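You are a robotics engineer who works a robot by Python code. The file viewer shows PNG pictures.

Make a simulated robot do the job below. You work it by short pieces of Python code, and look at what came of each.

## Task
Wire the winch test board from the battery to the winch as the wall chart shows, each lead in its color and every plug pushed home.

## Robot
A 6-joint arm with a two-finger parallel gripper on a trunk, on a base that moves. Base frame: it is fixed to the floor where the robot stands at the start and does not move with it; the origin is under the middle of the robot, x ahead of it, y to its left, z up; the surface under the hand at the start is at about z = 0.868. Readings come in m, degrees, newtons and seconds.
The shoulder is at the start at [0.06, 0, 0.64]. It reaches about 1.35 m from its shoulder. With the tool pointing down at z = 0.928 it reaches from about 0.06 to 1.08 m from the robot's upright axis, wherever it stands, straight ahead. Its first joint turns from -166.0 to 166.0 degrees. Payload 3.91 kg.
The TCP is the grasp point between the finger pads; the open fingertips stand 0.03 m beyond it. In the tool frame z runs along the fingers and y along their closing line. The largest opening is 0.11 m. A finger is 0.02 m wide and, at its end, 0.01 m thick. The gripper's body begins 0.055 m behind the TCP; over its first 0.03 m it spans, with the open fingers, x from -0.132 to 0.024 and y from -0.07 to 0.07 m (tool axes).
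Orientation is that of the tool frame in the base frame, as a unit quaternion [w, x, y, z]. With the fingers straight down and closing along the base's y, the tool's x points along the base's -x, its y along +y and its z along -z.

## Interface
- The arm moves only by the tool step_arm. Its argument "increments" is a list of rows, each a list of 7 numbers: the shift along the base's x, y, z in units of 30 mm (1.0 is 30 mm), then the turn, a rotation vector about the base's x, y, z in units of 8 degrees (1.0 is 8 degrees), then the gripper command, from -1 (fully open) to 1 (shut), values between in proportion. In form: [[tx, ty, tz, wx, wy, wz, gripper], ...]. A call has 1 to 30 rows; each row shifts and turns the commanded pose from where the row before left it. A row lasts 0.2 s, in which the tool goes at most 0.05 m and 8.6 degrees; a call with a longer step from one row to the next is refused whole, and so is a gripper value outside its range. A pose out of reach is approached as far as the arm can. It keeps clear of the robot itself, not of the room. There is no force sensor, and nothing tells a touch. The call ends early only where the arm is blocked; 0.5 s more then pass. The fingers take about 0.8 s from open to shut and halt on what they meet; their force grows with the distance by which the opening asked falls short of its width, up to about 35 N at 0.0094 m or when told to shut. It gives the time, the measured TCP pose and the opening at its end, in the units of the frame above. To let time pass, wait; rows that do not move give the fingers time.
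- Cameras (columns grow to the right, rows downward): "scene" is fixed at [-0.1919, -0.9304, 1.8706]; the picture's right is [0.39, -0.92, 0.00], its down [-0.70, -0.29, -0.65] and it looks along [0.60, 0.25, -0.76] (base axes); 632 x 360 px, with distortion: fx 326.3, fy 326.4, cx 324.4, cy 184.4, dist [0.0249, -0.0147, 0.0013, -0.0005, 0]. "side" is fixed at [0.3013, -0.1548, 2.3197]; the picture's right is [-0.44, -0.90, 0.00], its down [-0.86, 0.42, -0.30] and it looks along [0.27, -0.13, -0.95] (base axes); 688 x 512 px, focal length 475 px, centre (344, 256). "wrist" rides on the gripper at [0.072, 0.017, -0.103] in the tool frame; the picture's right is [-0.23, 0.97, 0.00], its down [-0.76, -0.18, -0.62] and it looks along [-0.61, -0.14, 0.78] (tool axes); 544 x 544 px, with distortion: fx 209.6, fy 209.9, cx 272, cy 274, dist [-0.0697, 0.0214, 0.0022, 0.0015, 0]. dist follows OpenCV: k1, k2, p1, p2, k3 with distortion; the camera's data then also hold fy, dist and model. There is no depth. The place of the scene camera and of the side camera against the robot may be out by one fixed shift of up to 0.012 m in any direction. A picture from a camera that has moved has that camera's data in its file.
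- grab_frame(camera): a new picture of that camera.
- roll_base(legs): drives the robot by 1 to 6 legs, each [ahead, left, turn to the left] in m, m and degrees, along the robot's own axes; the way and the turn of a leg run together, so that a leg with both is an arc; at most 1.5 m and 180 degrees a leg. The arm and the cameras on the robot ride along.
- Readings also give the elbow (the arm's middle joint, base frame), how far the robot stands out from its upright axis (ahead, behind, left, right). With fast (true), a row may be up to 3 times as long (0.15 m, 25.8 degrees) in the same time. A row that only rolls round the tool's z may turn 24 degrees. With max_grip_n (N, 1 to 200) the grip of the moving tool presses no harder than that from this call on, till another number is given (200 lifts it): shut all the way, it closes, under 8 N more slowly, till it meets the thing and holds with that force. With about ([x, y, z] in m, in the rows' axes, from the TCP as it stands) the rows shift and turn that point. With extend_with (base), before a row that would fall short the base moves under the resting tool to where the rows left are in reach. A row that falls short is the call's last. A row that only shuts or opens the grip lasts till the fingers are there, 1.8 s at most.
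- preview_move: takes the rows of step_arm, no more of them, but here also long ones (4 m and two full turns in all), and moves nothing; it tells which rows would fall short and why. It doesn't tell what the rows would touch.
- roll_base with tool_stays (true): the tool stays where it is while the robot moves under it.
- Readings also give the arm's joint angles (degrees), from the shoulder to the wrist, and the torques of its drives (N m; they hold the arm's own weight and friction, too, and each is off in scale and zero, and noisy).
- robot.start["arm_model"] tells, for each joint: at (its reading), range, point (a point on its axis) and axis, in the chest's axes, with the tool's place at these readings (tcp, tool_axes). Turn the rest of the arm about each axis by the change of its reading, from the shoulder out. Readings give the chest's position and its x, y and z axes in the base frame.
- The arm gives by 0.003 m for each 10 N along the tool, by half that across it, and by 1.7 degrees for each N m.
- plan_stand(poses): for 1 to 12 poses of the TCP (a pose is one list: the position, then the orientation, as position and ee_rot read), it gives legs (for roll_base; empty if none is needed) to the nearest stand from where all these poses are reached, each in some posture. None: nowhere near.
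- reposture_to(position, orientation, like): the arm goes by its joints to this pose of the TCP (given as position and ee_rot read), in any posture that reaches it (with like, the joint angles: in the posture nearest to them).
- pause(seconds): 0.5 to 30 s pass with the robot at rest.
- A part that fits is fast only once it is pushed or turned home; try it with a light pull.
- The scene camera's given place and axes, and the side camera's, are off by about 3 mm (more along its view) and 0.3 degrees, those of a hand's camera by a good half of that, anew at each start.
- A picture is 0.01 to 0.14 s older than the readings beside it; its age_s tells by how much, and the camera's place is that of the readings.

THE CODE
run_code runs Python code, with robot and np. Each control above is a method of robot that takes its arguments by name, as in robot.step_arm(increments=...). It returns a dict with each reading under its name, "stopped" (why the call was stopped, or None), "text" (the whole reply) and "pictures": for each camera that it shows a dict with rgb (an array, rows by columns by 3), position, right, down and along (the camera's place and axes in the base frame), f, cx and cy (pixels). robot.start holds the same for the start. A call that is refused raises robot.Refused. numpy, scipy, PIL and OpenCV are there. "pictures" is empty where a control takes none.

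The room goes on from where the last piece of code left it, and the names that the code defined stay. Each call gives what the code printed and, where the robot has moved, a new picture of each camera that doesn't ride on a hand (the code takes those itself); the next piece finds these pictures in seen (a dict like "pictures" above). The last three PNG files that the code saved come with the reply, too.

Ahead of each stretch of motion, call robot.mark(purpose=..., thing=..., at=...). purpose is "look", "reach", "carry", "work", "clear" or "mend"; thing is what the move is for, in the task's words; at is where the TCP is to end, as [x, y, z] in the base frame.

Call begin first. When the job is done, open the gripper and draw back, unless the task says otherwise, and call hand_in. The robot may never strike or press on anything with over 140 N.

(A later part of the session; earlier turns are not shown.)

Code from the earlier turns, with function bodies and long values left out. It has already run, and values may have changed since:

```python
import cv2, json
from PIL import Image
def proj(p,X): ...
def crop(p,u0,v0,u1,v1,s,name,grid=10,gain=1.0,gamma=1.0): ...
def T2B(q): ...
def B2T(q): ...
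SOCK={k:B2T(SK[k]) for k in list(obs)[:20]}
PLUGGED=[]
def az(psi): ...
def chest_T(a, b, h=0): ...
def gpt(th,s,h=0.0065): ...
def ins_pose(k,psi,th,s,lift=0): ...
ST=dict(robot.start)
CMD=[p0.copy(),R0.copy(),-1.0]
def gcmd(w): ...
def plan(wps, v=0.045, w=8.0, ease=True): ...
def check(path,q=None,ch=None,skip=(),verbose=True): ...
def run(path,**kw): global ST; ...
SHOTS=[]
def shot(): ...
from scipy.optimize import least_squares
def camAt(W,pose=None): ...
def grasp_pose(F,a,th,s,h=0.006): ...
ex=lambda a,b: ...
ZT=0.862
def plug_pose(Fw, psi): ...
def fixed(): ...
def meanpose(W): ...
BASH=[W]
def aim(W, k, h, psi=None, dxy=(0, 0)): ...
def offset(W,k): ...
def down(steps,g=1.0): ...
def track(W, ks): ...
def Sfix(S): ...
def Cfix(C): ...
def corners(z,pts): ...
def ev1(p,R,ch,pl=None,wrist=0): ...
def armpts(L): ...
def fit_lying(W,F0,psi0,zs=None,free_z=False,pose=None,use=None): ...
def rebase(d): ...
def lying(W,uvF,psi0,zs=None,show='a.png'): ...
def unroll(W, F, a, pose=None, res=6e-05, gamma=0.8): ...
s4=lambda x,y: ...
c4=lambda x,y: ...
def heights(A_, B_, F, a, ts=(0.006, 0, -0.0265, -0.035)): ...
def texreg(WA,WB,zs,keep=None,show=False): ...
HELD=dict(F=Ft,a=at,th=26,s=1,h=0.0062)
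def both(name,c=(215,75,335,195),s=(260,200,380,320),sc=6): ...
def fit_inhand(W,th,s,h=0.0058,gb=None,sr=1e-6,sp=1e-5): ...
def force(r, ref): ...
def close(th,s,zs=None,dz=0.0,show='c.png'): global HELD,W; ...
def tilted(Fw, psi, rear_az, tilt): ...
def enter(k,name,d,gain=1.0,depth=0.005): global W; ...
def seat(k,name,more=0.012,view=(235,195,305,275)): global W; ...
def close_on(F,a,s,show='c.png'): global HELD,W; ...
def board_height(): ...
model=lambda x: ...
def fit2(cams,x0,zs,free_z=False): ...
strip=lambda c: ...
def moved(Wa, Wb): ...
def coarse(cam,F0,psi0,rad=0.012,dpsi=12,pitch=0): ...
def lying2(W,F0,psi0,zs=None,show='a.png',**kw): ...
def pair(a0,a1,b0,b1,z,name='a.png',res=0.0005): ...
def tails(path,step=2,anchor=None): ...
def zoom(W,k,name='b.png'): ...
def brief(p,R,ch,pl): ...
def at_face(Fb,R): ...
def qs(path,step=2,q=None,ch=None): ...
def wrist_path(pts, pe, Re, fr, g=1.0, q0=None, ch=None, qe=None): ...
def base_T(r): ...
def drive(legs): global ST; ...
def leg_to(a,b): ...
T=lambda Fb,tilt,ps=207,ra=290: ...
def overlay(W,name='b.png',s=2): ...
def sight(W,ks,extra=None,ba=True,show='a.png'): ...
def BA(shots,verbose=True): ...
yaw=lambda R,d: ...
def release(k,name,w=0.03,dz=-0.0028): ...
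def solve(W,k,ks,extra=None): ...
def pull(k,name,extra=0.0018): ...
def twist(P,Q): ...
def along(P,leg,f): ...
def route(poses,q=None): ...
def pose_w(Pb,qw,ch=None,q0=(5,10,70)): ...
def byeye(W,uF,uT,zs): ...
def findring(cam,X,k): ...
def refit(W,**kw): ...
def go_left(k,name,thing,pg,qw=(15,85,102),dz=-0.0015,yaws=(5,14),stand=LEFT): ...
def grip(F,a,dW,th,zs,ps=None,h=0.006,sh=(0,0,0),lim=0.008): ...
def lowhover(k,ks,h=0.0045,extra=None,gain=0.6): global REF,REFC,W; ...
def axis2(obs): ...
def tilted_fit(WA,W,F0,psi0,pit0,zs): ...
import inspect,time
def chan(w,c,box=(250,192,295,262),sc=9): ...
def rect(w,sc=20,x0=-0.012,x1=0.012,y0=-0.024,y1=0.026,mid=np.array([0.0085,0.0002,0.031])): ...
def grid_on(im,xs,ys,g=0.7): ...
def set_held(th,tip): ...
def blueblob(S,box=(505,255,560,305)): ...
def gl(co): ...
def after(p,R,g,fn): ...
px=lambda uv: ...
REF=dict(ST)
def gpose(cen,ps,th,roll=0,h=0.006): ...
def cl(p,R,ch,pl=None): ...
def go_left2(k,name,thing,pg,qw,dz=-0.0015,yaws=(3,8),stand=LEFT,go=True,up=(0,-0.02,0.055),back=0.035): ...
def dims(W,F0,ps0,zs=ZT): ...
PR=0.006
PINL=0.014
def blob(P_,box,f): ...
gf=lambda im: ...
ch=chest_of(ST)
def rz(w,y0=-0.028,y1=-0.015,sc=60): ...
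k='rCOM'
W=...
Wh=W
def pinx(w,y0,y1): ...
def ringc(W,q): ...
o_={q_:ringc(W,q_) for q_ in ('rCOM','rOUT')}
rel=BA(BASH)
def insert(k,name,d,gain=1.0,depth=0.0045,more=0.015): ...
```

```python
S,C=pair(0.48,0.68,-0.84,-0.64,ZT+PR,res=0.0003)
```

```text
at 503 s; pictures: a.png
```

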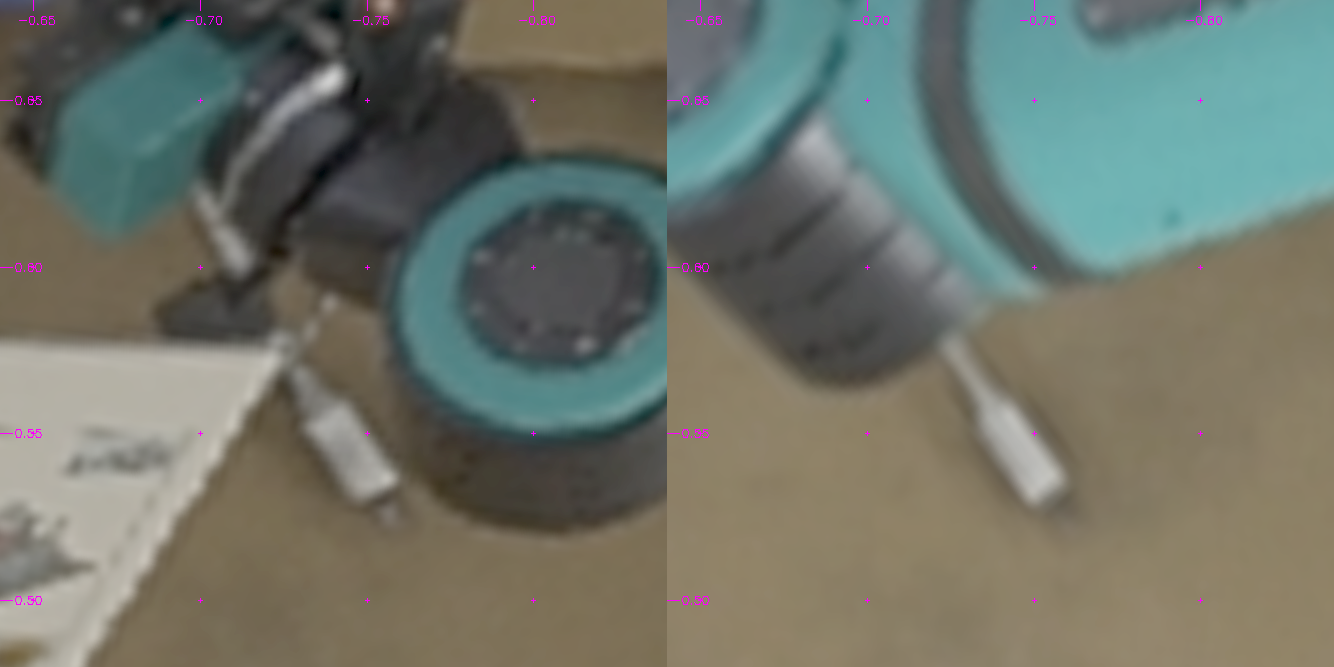

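```python
Fw_=np.array([0.533,-0.7545,ZT+PR]); cen=Fw_-B2T(az(214))*0.0195; pl=PLUGGED+['rCOM']
for th in (20,22,24,26):
    s_=''
    for ps in (180,186,192,198,204,214,226,234,240,246):
        p_,R_=gpose(cen,ps,th,0,0.0058); r_=cl(p_,R_,ch,pl); s_+=' | %d: %3.0f %s %3.0f'%(ps,r_[0]*1e3,r_[4].split('/')[1][:3],r_[1]*1e3)
    print(th,s_)
for th in (18,20,22,24):
    s_=''
    for ps in (220,225,230,235):
        p_,R_=ins_pose('kCOM',ps,th,1); r_=cl(p_,R_,ch,pl); r2=cl(p_+[0,0,0.04],R_,ch,pl); s_+=' | %d: %3.0f %s %3.0f %s %3.0f'%(ps,r_[0]*1e3,r_[4],r_[1]*1e3,r_[5],r2[1]*1e3)
    print(th,s_)
```

```text
20  | 180:  24 boa 107 | 186:  21 rec 101 | 192:   6 rec  94 | 198:  -3 rec  86 | 204:  -1 rec  79 | 214:   3 rec  65 | 226:  -1 rec  50 | 234:  -3 rec  39 | 240:   7 rec  32 | 246:  19 rec  25
22  | 180:  19 boa 113 | 186:  19 boa 106 | 192:   6 rec  98 | 198:  -3 rec  90 | 204:  -1 rec  82 | 214:   3 rec  68 | 226:  -2 rec  51 | 234:  -3 rec  40 | 240:   7 rec  32 | 246:  17 rec  24
24  | 180:  14 boa 109 | 186:  14 boa 106 | 192:   5 rec 103 | 198:  -3 rec  95 | 204:  -2 rec  87 | 214:   2 rec  72 | 226:  -2 rec  54 | 234:  -3 rec  42 | 240:   3 rec  33 | 246:  14 boa  24
26  | 180:   9 boa 105 | 186:   9 boa 102 | 192:   4 rec  99 | 198:  -4 rec  98 | 204:  -3 rec  92 | 214:  -3 rec  76 | 226:  -3 rec  57 | 234:  -3 rec  44 | 240:   2 rec  34 | 246:   9 boa  24
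18  | 220:  23 fing/contactor  16 wrist/rib12  22 | 225:  21 body/plug rIN  32 wrist/rib12  39 | 230:  13 body/plug rIN  38 wrist/plug rIN  54 | 235:   8 cam/receiver  27 wrist/plug rIN  56
20  | 220:  24 fing/contactor  17 wrist/rib12  27 | 225:  23 body/plug rIN  35 wrist/rib12  40 | 230:  17 body/plug rIN  41 wrist/plug rIN  54 | 235:   9 cam/receiver  30 wrist/plug rIN  60
22  | 220:  25 fing/contactor  15 wrist/rib12  26 | 225:  25 fing/contactor  34 wrist/rib12  38 | 230:  21 body/plug rIN  44 wrist/plug rIN  52 | 235:  10 cam/receiver  34 wrist/plug rIN  64
24  | 220:  26 fing/contactor  15 wrist/rib12  26 | 225:  26 fing/contactor  33 wrist/rib12  38 | 230:  24 cam/receiver  47 wrist/plug rIN  52 | 235:  13 cam/receiver  37 wrist/plug rIN  67
at 503 s; pictures: none, as the robot has not moved
```

```python
th=23; cen2=cen+B2T(az(281))*0.008+B2T(az(191))*0.002
pg,Rg=gpose(cen2,191,th,0,0.0058); print(ev1(pg,Rg,ch,pl)); ph=pg+[0,0,0.034]
g=gcmd(0.03); g2=gcmd(0.046); dz=-0.002; p0,R0=CMD[0]+[0,0,dz],CMD[1].copy()
p1=p0-R0[:,2]*0.026+[0,0,0.005]
wp=after(p1,R0,g,lambda:wrist_path([T2B([0.655,-0.665,0.99]),T2B([0.61,-0.715,1.01]),T2B([0.575,-0.745,0.995]),T2B([0.56,-0.752,0.96])],ph,Rg,[[.14,.1,.14],[.45,.4,.45],[.76,.74,.76],[.96,.96,.96]],g=g2))
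wps=[(p1,R0,g)]+wp
path=plan(wps); c=check(path)
if c['hand']>0.02 and c['arm']>0.03 and c['self']>0.008:
    release(k,'white plug in receiver COM',w=0.028,dz=dz)
    robot.mark(purpose='reach',thing='white lead, second plug',at=[float(v) for v in pg])
    path=plan(wps); run(path); W=shot()
    F,a,dW=lying2(W,T2B(Fw_),214); Image.fromarray(W['rgb']).save('c.png')
    S,C=both('b.png',c=(300,160,430,300),s=(440,190,600,330),sc=5)
```

```text
hand=16 housing/receiver | q=[  7  -7 117  22  78  65] arm=107 wrist/card self=38
n=13 hand 23 housing/receiver@12 arm 76 wrist/card@0 self 36 jm 26 dq 10 min|j6| 54 q [  7.  -7. 115.  22.  81.  66.]
t=503.8 TCP(bench) [ 0.704  -0.6224  0.9343] err mm [-0.4  3.6 -0.4] deg [-0.05 -0.11  0.45] open 0.0282 q [ -2.7  -4.5 121.2 -75.7  51.2 103.9] stopped None
t=506.9 TCP(bench) [ 0.5561 -0.7497  0.9281] err mm [-0.6  0.6  0.4] deg [ 0.6  -0.07  0.2 ] open 0.0455 q [  6.7  -7.8 114.7  22.   81.1  65.7] stopped None
face [ 0.5336 -0.7535  0.868 ] psi 213.5 rms 0.25 | by size dz -2.2 | pose-cmd [-0.6  0.3  0.8]
at 507 s; pictures: scene, side, a.png, c.png, b.png
```

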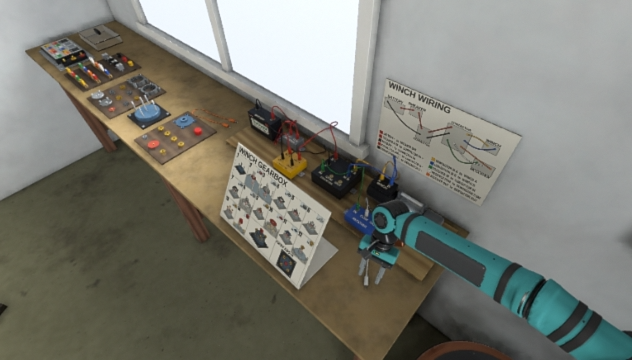

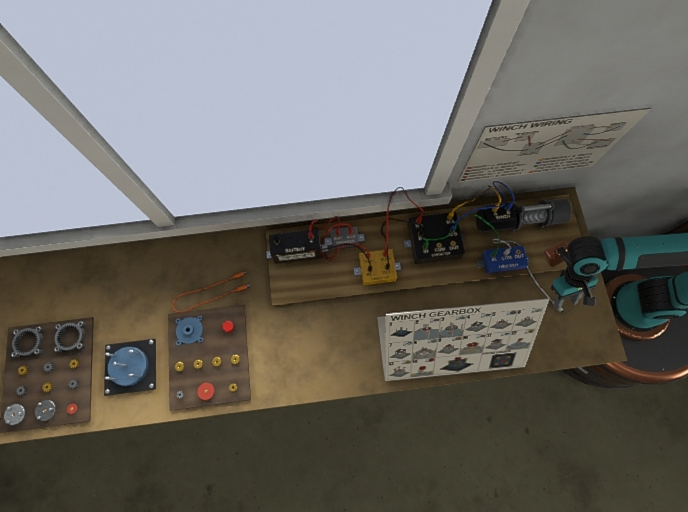

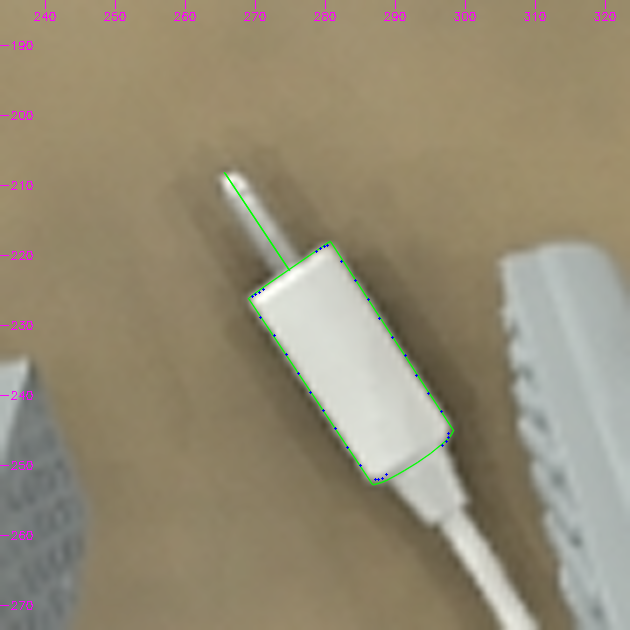

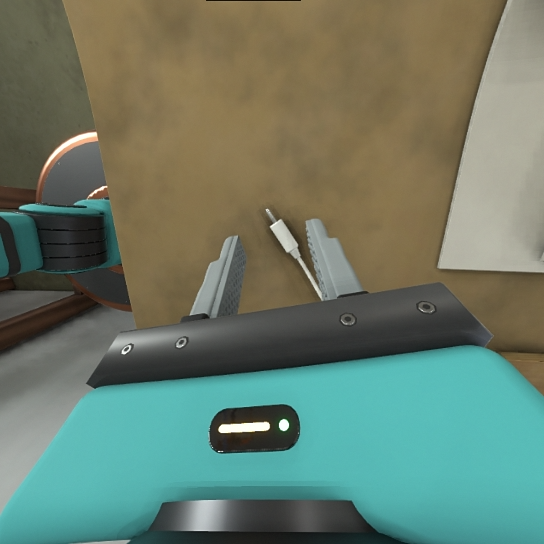

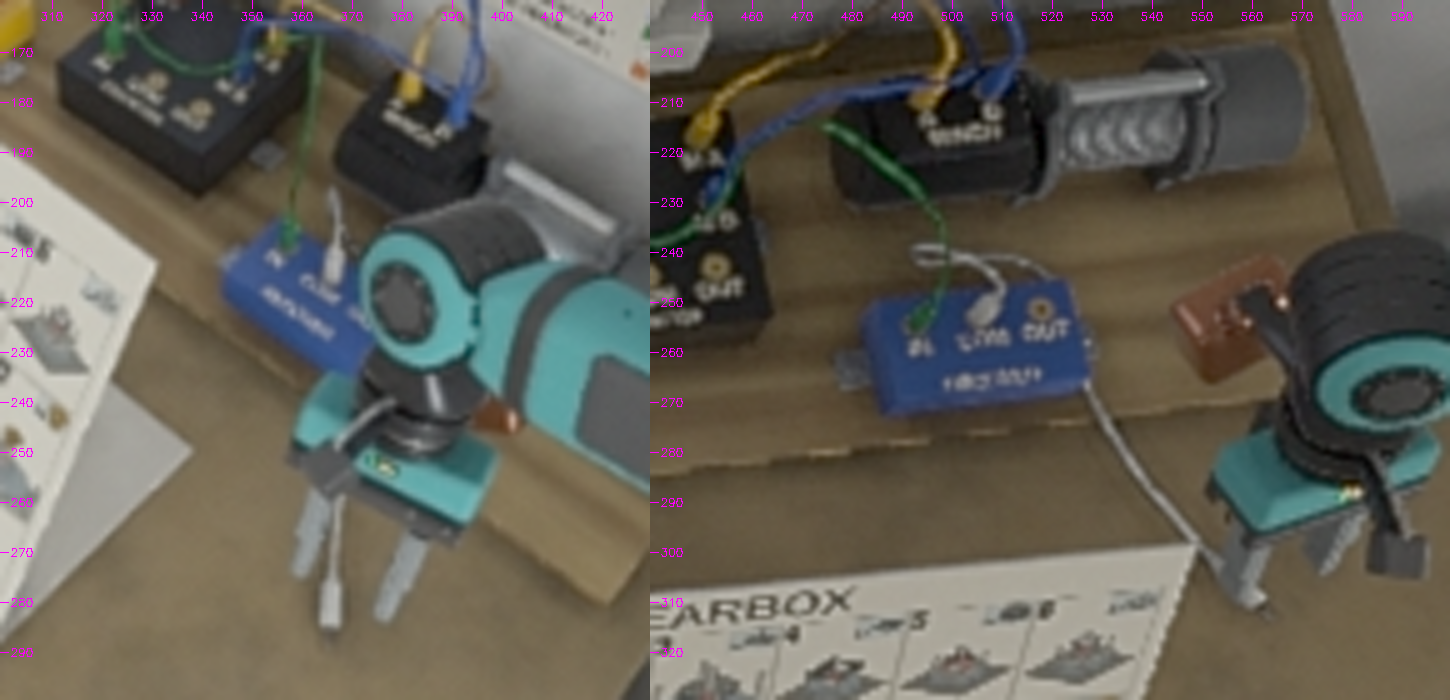

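```python
cen=B2T(F-a*0.019); cen2=cen+B2T(az(281))*0.008+B2T(az(191))*0.001
pg,Rg=gpose(cen2,191,23,0,0.0060); pg=pg-dW*[1,1,0.8]
path=plan([(pg+[0,0,0.014],Rg,CMD[2]),(pg,Rg,CMD[2])],v=0.018); c=check(path)
if c['hand']>0.012:
    run(path+[(pg,Rg,gcmd(0.032)),(pg,Rg,gcmd(0.02))]); close(23,1,ZT); Wc=W
    Image.fromarray(np.hstack([grid_on(*rect(W,y0=-0.028,y1=0.026,sc=10)[:3])[:540],W['rgb'][:540]])).save('a.png')
```

```text
n=2 hand 15 housing/receiver@1 arm 103 wrist/card@0 self 38 jm 30 dq 2 min|j6| 78 q [  7.  -7. 117.  22.  78.  64.]
t=508.5 TCP(bench) [ 0.5563 -0.7469  0.894 ] err mm [-2.5  3.   1.1] deg [ 0.39 -0.01 -0.12] open 0.0205 q [  6.7  -6.9 117.5  22.3  77.6  64.7] stopped None
t=509.1 TCP(bench) [ 0.5558 -0.7492  0.8941] err mm [-3.   0.7  1.2] deg [ 0.29 -0.04 -0.09] open 0.0102 q [  6.8  -6.9 117.4  22.3  77.8  64.7] stopped None
corner above surface 0.5 mm
in hand: ahead 19.9 side -0.5 range -0.0 pitch 0.0 rms 0.22
at 509 s; pictures: scene, side, c.png, a.png
```

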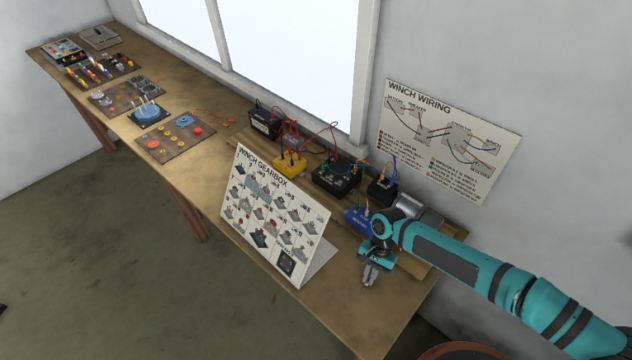

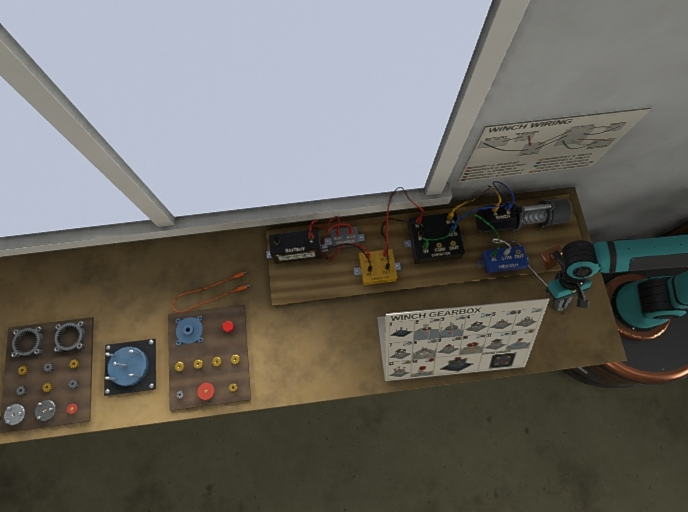

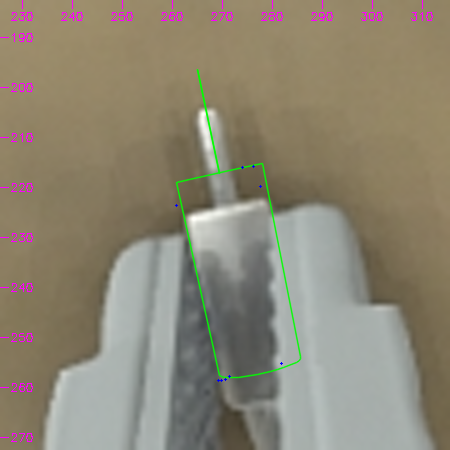

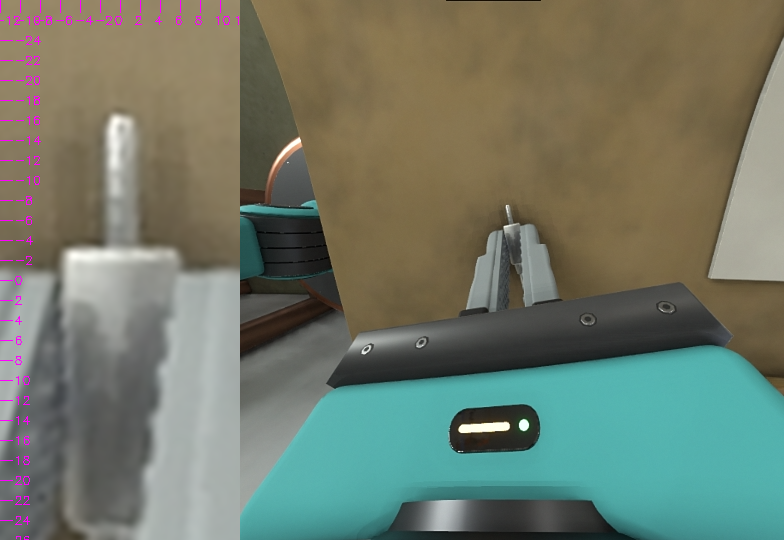

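```python
HELD['F']=gpt(23,1,HELD['h'])+0.015*HELD['a']; Ft,at,tg,ct=refit(W); HELD.update(F=Ft,a=at); print(HELD,(HELD['F']-[0.01,0,0.03])@HELD['a']); pinx(W,-0.014,-0.006)
k='kCOM'; p0,R0=CMD[0].copy(),CMD[1].copy()
ph,Rh=plug_pose(T2B(SOCK[k]+[0,0,0.041]),229)
pe,Re,_=T([0.79,-0.54,1.14],27,222,355)
wp=after(p0+T2B([0,-0.003,0.035]),R0,1.,lambda:wrist_path([T2B([0.60,-0.75,1.01]),T2B([0.67,-0.715,1.10]),T2B([0.74,-0.64,1.16])],pe,Re,[[.2,.15,.2],[.5,.45,.5],[.8,.78,.8]]))
wps=[(p0+T2B([0,-0.003,0.035]),R0,1.)]+wp+[T([0.795,-0.445,1.08],18,227,345),T([0.778,-0.408,1.015],7,229,340),(ph,Rh,1.)]
path=plan(wps,v=0.034); c=check(path); tails(path,2,'rCOM'); print(ev1(*plug_pose(T2B(SOCK[k]),229),ch))
```

```text
in hand: ahead 15.1 side 0.2 range 0.0 pitch -0.0 rms 0.24
{'th': 23, 's': 1, 'h': 0.005496362285207335, 'a': array([ 0.9205, -0.    ,  0.3907]), 'F': array([0.0109, 0.0002, 0.0329])} 0.0019957157648576376
pin edges -1.20 1.60 centre 0.20 -> range 1.0, model 0.0
n=22 hand 18 housing/receiver@0 arm 49 fore/card@21 self 37 jm 31 dq 11 min|j6| 31 q [  4.  10. 101. -79.  33.  92.]
[ 0.536 -0.756  0.885] tail az 11 el -0 | hand az 11 el 67 dist 0.216
[ 0.557 -0.752  0.946] tail az 11 el 8 | hand az 349 el 74 dist 0.191
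[ 0.599 -0.742  1.   ] tail az 10 el 18 | hand az 301 el 75 dist 0.172
[ 0.643 -0.717  1.049] tail az 7 el 29 | hand az 266 el 68 dist 0.170
[ 0.69  -0.682  1.093] tail az 3 el 40 | hand az 250 el 59 dist 0.188
[ 0.733 -0.635  1.126] tail az 359 el 50 | hand az 242 el 50 dist 0.215
[ 0.775 -0.578  1.137] tail az 357 el 58 | hand az 237 el 43 dist 0.237
[ 0.792 -0.513  1.134] tail az 353 el 65 | hand az 235 el 37 dist 0.255
[ 0.794 -0.459  1.094] tail az 348 el 70 | hand az 235 el 32 dist 0.250
[ 0.786 -0.419  1.043] tail az 343 el 79 | hand az 233 el 27 dist 0.241
[ 0.773 -0.403  0.982] tail az 340 el 88 | hand az 230 el 24 dist 0.224
[ 0.771 -0.402  0.968] tail az 123 el 90 | hand az 229 el 23 dist 0.220
hand=20 body/plug rIN | q=[  4  11 104 -85  32 100] arm=45 wrist/plug rIN self=48
at 509 s; pictures: none, as the robot has not moved
```

```python
pe,Re,_=T([0.795,-0.525,1.195],27,222,0)
wp=after(p0+T2B([0,-0.003,0.035]),R0,1.,lambda:wrist_path([T2B([0.60,-0.75,1.02]),T2B([0.675,-0.705,1.14]),T2B([0.745,-0.625,1.225])],pe,Re,[[.2,.15,.2],[.5,.45,.5],[.8,.78,.8]]))
wps=[(p0+T2B([0,-0.003,0.035]),R0,1.)]+wp+[T([0.805,-0.445,1.11],20,227,355),T([0.783,-0.408,1.025],8,229,350),(ph,Rh,1.)]
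path=plan(wps,v=0.036); c=check(path)
if c['hand']>0.015 and c['arm']>0.035:
    robot.mark(purpose='carry',thing='white lead to contactor COM',at=[float(v) for v in ph])
    run(path); W=shot(); d=solve(W,k,['kCOM','kOUT'])
    S,C=fixed(); Image.fromarray(np.hstack([W['rgb'],crop(C,300,120,436,256,4,None,gamma=0.7),crop(S,405,170,541,306,4,None,gamma=0.7)])).save('b.png')
    Image.fromarray(np.hstack([grid_on(*rect(w,y0=-0.028,y1=0.028,sc=14)[:3]) for w in (Wc,W)])).save('a.png'); pinx(W,-0.014,-0.006)
```

```text
n=24 hand 18 housing/receiver@0 arm 49 fore/card@23 self 37 jm 31 dq 12 min|j6| 31 q [  4.  10. 101. -79.  33.  92.]
t=514.5 TCP(bench) [ 0.7548 -0.4192  0.9909] err mm [0.5 2.6 0.2] deg [-0.2   0.08  0.46] open 0.0102 q [  4.5   9.3 100.5 -78.1  32.5  91.2] stopped None
kCOM [-0.3 -0.5] r 7.1 e 0.10 f 0.97; kOUT [-0.3 -0.6] r 7.1 e 0.06 f 1.00; 
rms 0.59 mount [ 0.5 -1.5  1.4] [ 0.14 -0.15 -0.06] scale 0.0021
shot 179 d [-0.1  0.1  0.3] [-0.01 -0.    0.01] {'kCOM': (0.0, -0.0), 'kOUT': (-0.0, 0.0)}
in hand: ahead 15.6 side -0.2 range -0.0 pitch 0.0 rms 0.24
pin tip - socket (mm) [-0.1  2.  27.1] toward hand -1.4 sideways -1.4 axis [-0.  -0.2]
sigma [0.5 0.4 0.2] pose-cmd [0.  2.  0.7]
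pin edges -1.50 1.90 centre 0.20 -> range 1.0, model -0.0
at 514 s; pictures: scene, side, c.png, b.png, a.png
```

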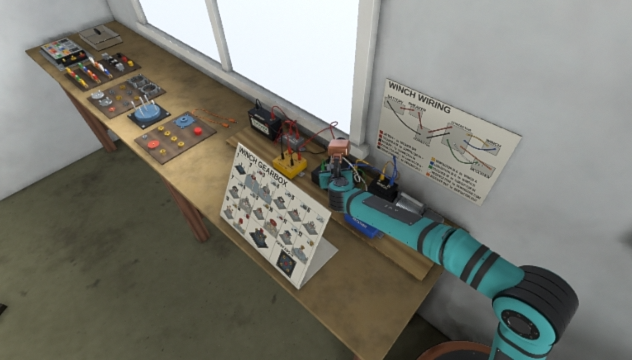

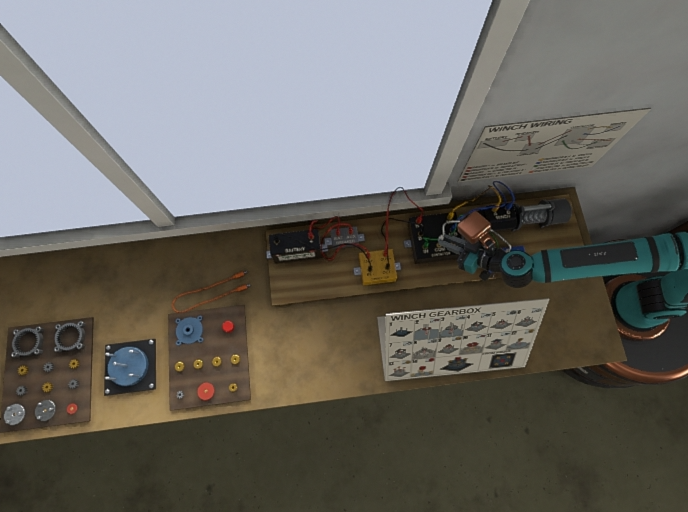

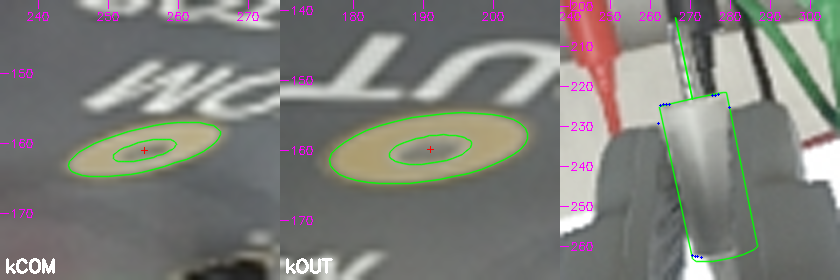

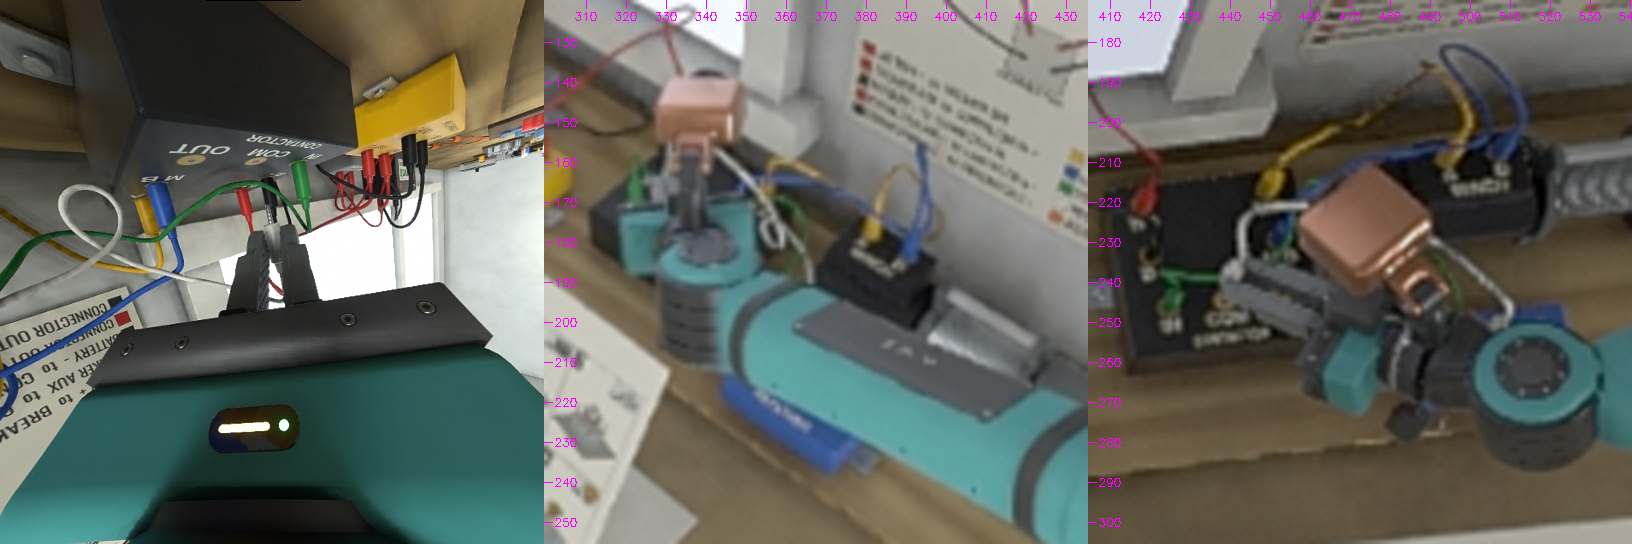

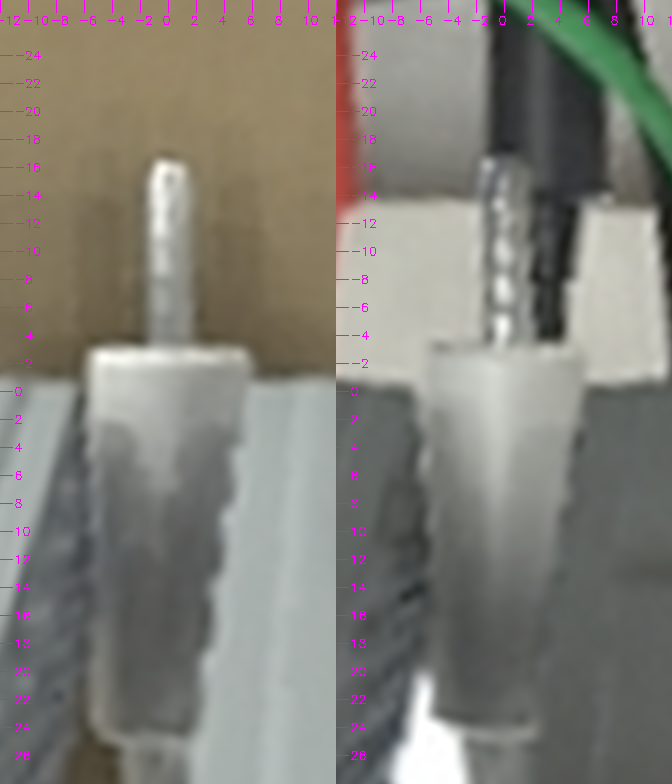

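```python
Wh=W; d=lowhover(k,['kCOM','kOUT'],h=0.0055,gain=0.9); zoom(W,k); pinx(W,-0.014,-0.006)
for q_ in ('kCOM','kOUT'): ringc(W,q_)
Image.fromarray(np.hstack([grid_on(*rect(w,y0=-0.032,y1=0.028,sc=14)[:3]) for w in (Wh,W)])).save('a.png')
```

```text
n=4 hand 32 cam/receiver@2 arm 50 wrist/rib12@2 self 48 jm 44 dq 3 min|j6| 33 q [  4.  10. 103. -83.  33.  97.]
t=515.4 TCP(bench) [ 0.7555 -0.4213  0.9721] err mm [1.1 2.4 3.2] deg [-0.04 -0.33  0.42] open 0.0102 q [  4.5   9.8 102.3 -82.4  32.2  95.9] stopped None
kCOM [-0.2  0.2] r 7.6 e 0.07 f 0.28; kOUT [-1.6 -1.1] r 6.6 e 0.13 f 0.86; 
rms 0.59 mount [ 0.5 -1.5  1.4] [ 0.14 -0.15 -0.06] scale 0.0021
shot 180 d [-0.4  0.8  0.1] [0.01 0.   0.  ] {'kOUT': (0.0, -0.0)}
in hand: ahead 15.8 side 0.3 range 0.0 pitch 0.0 rms 0.68
pin tip - socket (mm) [0.3 0.7 6.8] toward hand -0.7 sideways -0.3 axis [0.4 0.1]
sigma [1.2 0.6 0.2] pose-cmd [0.1 2.4 2.1]
pin edges -0.90 1.90 centre 0.50 -> range 3.8, model -0.0
kCOM off [ 0.4  -0.09  7.66  1.19] old None
kOUT off [-0.06 -0.05  7.43  1.12] old [-0.01  0.  ]
at 515 s; pictures: scene, side, c.png, b.png, a.png
```

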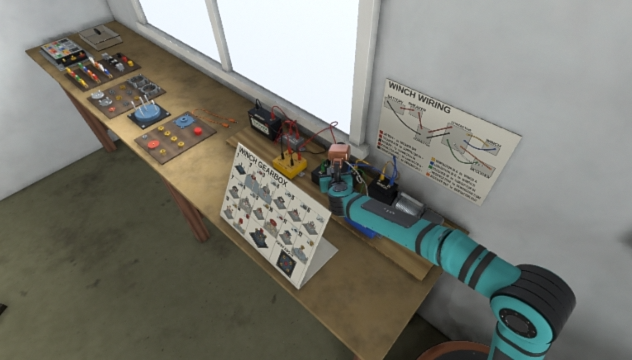

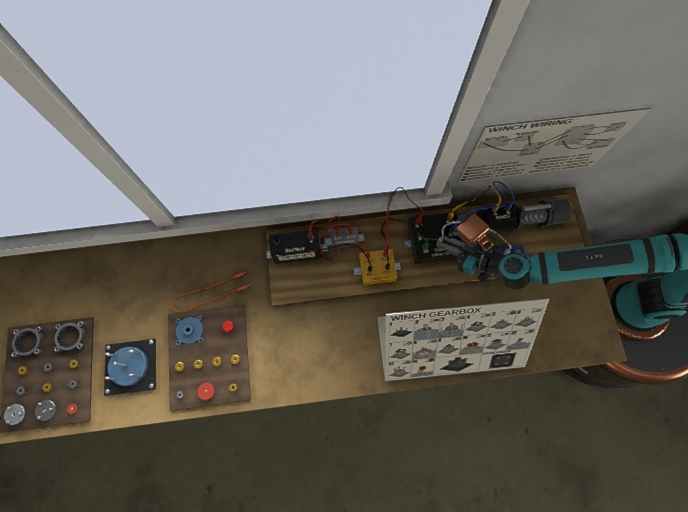

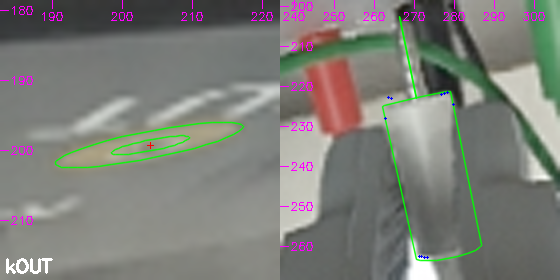

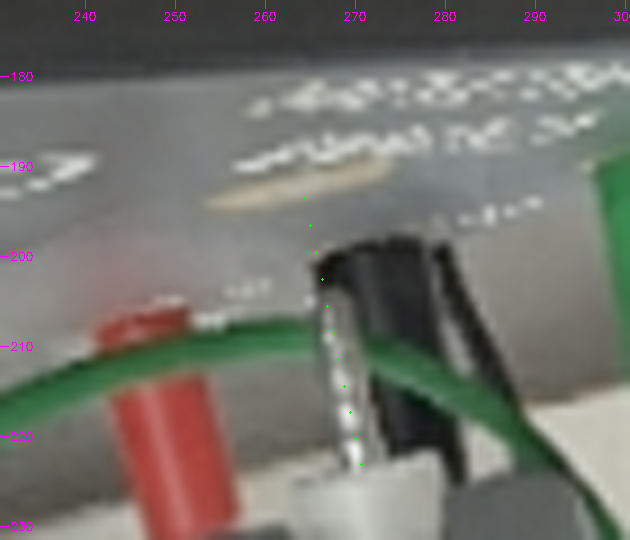

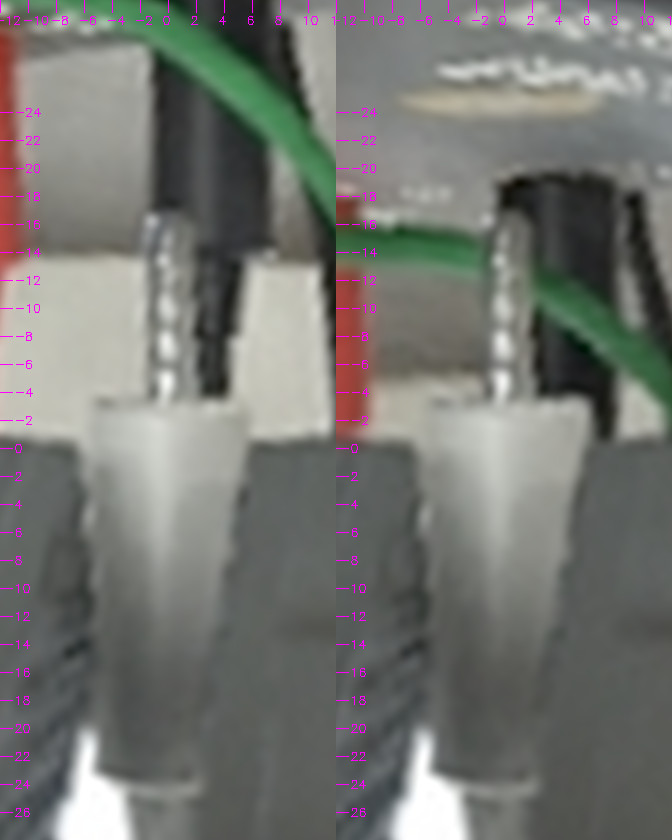

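```python
W['obs']={q_:ringc(W,q_) for q_ in ('kCOM','kOUT')}; rel=BA(BASH); HELD['F']=gpt(23,1,HELD['h'])+0.0155*HELD['a']+[0,0.0002,0]; d=offset(W,k); print(rel(k))
d=d-0.0003*B2T(az(229)); print(d)
print(insert(k,'white plug in contactor COM',d,depth=0.0045,more=0.0148))
```

```text
kCOM off [ 0.4  -0.09  7.66  1.19] old None
kOUT off [-0.06 -0.05  7.43  1.12] old [-0.01  0.  ]
rms 0.59 mount [ 0.5 -1.5  1.4] [ 0.14 -0.15 -0.07] scale 0.0022
shot 180 d [ 0.4  1.2 -0. ] [ 0.01 -0.   -0.02] {'kCOM': (-0.0, 0.0), 'kOUT': (0.0, -0.0)}
pin tip - socket (mm) [1.1 1.1 7. ] toward hand -1.6 sideways 0.1 axis [0.4 0.1]
[0.5 0.4 0.1]
[0.0013 0.0014 0.007 ]
t=516.5 TCP(bench) [ 0.7534 -0.4224  0.9589] err mm [0.3 2.7 1.5] deg [-0.21 -0.36  0.43] open 0.0102 q [  4.3   9.9 103.4 -84.4  32.3  98.3] stopped None
force [3.7 1.2]
in hand: ahead 15.2 side 0.2 range 0.0 pitch -0.0 rms 0.31
t=517.5 TCP(bench) [ 0.7524 -0.4224  0.9504] err mm [-0.7  2.7  7.8] deg [ 0.29 -0.94  0.06] open 0.0102 q [  4.2  10.4 104.3 -87.6  32.7 101.8] stopped None
press force [20.3  7.1] hand sank 8.5 mm
in hand: ahead 13.9 side 0.1 range 0.0 pitch -0.0 rms 0.43
t=518.1 TCP(bench) [ 0.7524 -0.4221  0.9507] err mm [-0.8  3.   1.7] deg [-0.2  -0.66  0.05] open 0.0102 q [  4.2  10.4 104.  -86.1  32.8 100.2] stopped None
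pull force [6.9 2. ] hand rose 0.3 mm
t=518.5 TCP(bench) [ 0.7525 -0.4219  0.9509] err mm [-0.6  3.2  0.4] deg [-0.48 -0.36  0.14] open 0.0102 q [  4.2  10.3 103.9 -85.3  32.7  99.5] stopped None
pull force [-0.  -2.2]
True
at 518 s; pictures: scene, side, b.png, a.png
```

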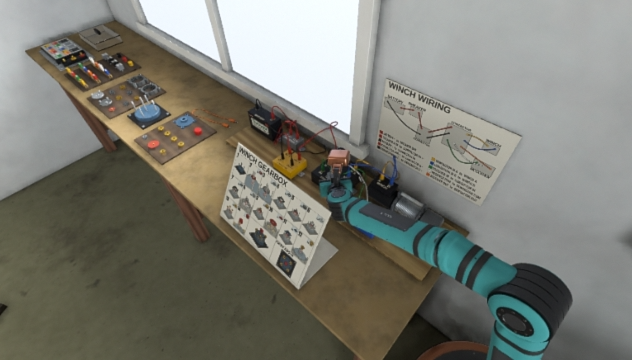

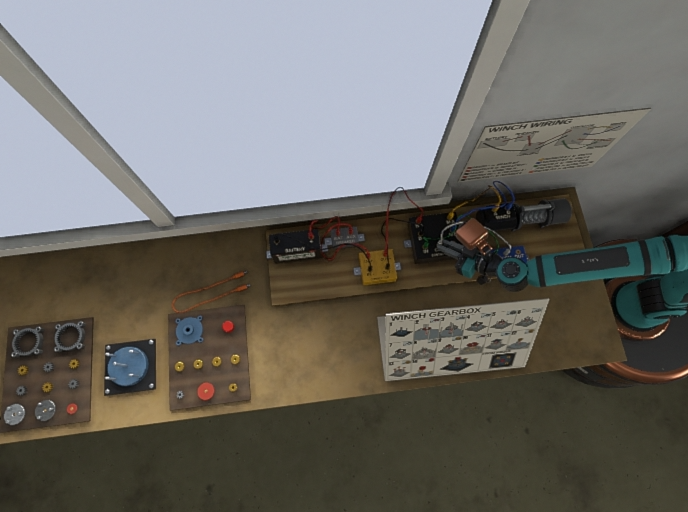

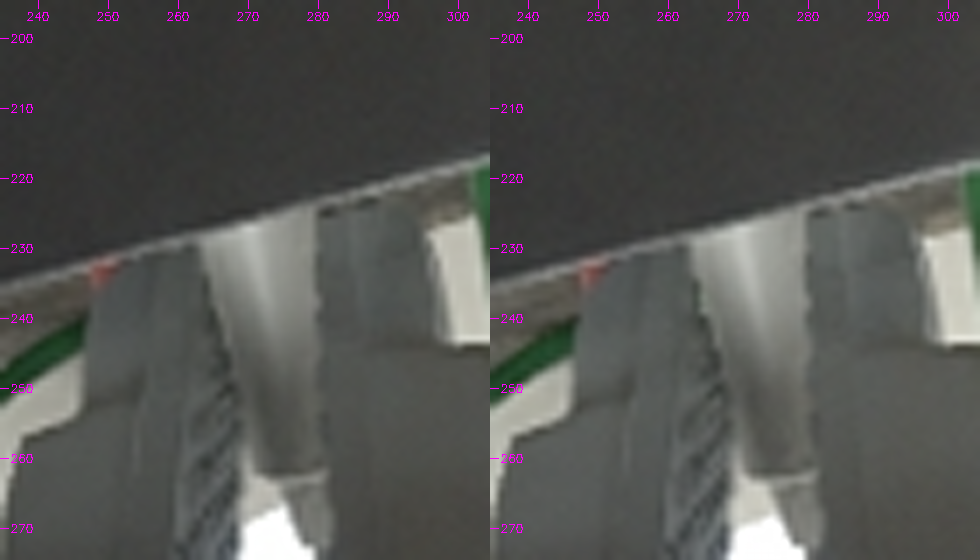

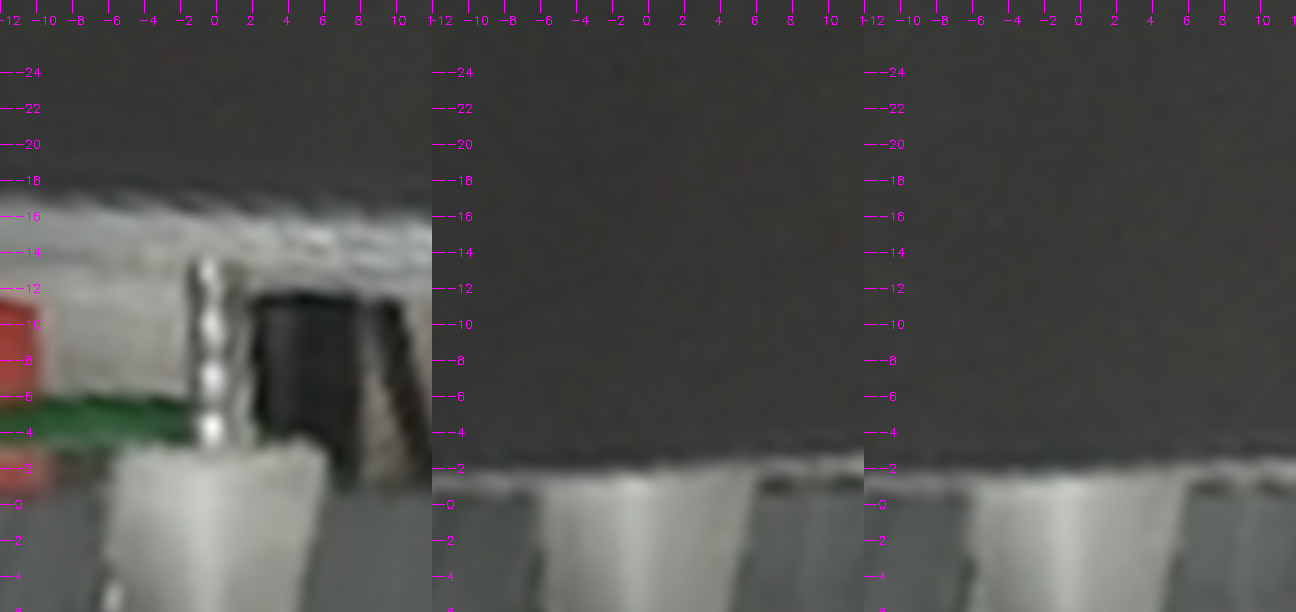

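```python
Image.fromarray(np.hstack([grid_on(*rect(w,y0=-0.008,y1=0.030,sc=18)[:3]) for w in SHOTS[-3:]])).save('a.png')
Fo=T2B([0.774,0.213,ZT+PR]); pg,Rg=grasp_pose(Fo,az(283),28,1); chL=chest_T(0.02,0,0); print(ev1(pg,Rg,chL))
go_left2('kCOM','','',pg,(-30,80,15),dz=-0.001,yaws=(2,6),go=False,up=(0.008,-0.012,0.06),back=0.03)
```

```text
hand=16 housing/table | q=[ -7  16  92 -28  80 -71] arm=105 wrist/sill self=36
n=10 hand 17 body/plug rIN@0 arm 41 wrist/card@3 self 27 jm 35 dq 16 min|j6| 28 q [ -2.   1.  73. -30.  80.  15.]
drive: hand 123 housing/frame arm 195 upper/table legs 80 tcp a [0.66 0.73] end [0.705 0.155 1.271]
0 True [ 0.739 -0.441  0.958] [  4.   8. 106. -85.  32. 100.] self 48 hand 17 body/plug rIN arm 48 wrist/plug rIN
2 True [ 0.742 -0.464  1.039] [  5.   4. 102. -68.  28.  77.] self 52 hand 70 cam/plug rIN arm 46 wrist/card
4 True [ 0.72  -0.496  1.113] [  3.   0.  96. -47.  39.  51.] self 54 hand 69 body/card arm 69 wrist/card
6 True [ 0.693 -0.531  1.185] [  1.  -1.  87. -36.  54.  33.] self 51 hand 85 cam/card arm 131 wrist/card
8 True [ 0.666 -0.571  1.255] [ -1.   1.  76. -30.  75.  18.] self 32 hand 142 body/card arm 201 wrist/card
9 True [ 0.66 -0.58  1.27] [ -2.   1.  73. -30.  80.  15.] self 27 hand 155 body/card arm 217 wrist/card
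at 518 s; pictures: a.png
```

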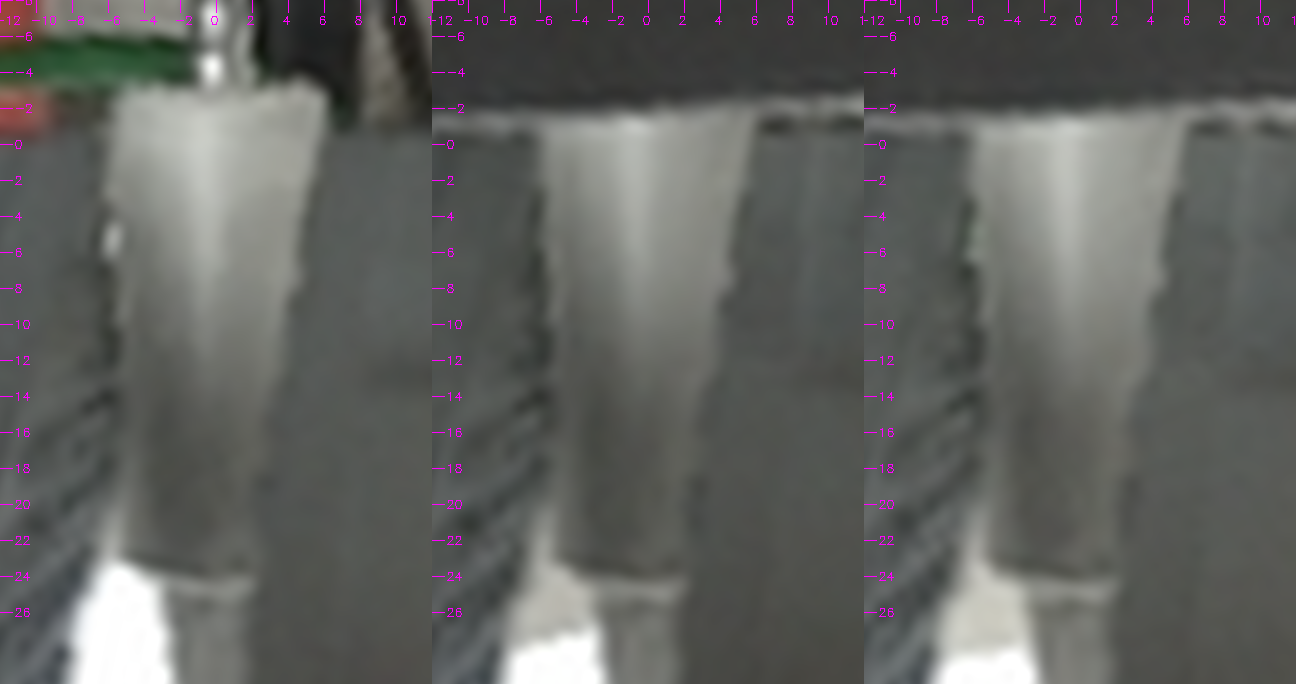

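```python
exec(inspect.getsource(go_left2).replace("wps=[(p0-R0[:,2]*0.024,R1,g)","wps=[(p0-R0[:,2]*0.022+[0,0,0.008],R1,g)"))
print(go_left2('kCOM','white plug in contactor COM','orange lead, first plug',pg,(-30,80,15),dz=-0.001,yaws=(1,5),up=(0.008,-0.012,0.06),back=0.03,stand=(-0.01,0,18.8)))
```

```text
n=10 hand 23 body/plug rIN@0 arm 40 wrist/card@3 self 27 jm 35 dq 15 min|j6| 30 q [ -2.   1.  73. -30.  80.  15.]
drive: hand 127 housing/frame arm 195 upper/table legs 80 tcp a [0.66 0.73] end [0.695 0.155 1.271]
t=519.2 TCP(bench) [ 0.7522 -0.421   0.9518] err mm [-0.9  4.1  2.3] deg [-0.25  0.03  0.57] open 0.0283 q [  4.4  10.3 103.7 -85.1  31.9  99.4] stopped None
t=520.4 TCP(bench) [ 0.7416 -0.4487  1.0036] err mm [-0.6  3.6  1.7] deg [-0.08 -0.25  0.19] open 0.0295 q [  4.4   5.6 103.9 -78.6  29.5  90.2] stopped None
t=523.1 TCP(bench) [ 0.6601 -0.5752  1.2719] err mm [0.1 4.8 1.9] deg [-0.02 -0.13  0.3 ] open 0.0394 q [ -1.5   1.3  72.2 -29.6  79.9  14.3] stopped None
t=531.8 TCP(bench) [0.7456 0.1173 1.2707] err mm [ 5.9 -0.3  1.7] deg [-0.02 -0.    0.41] open 0.0394 q [ -1.5   1.3  72.2 -29.6  79.9  14.3] stopped None
base (bench) [ 0.032  0.    15.8  ]
True
at 532 s; pictures: scene, side, a.png, c.png
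```

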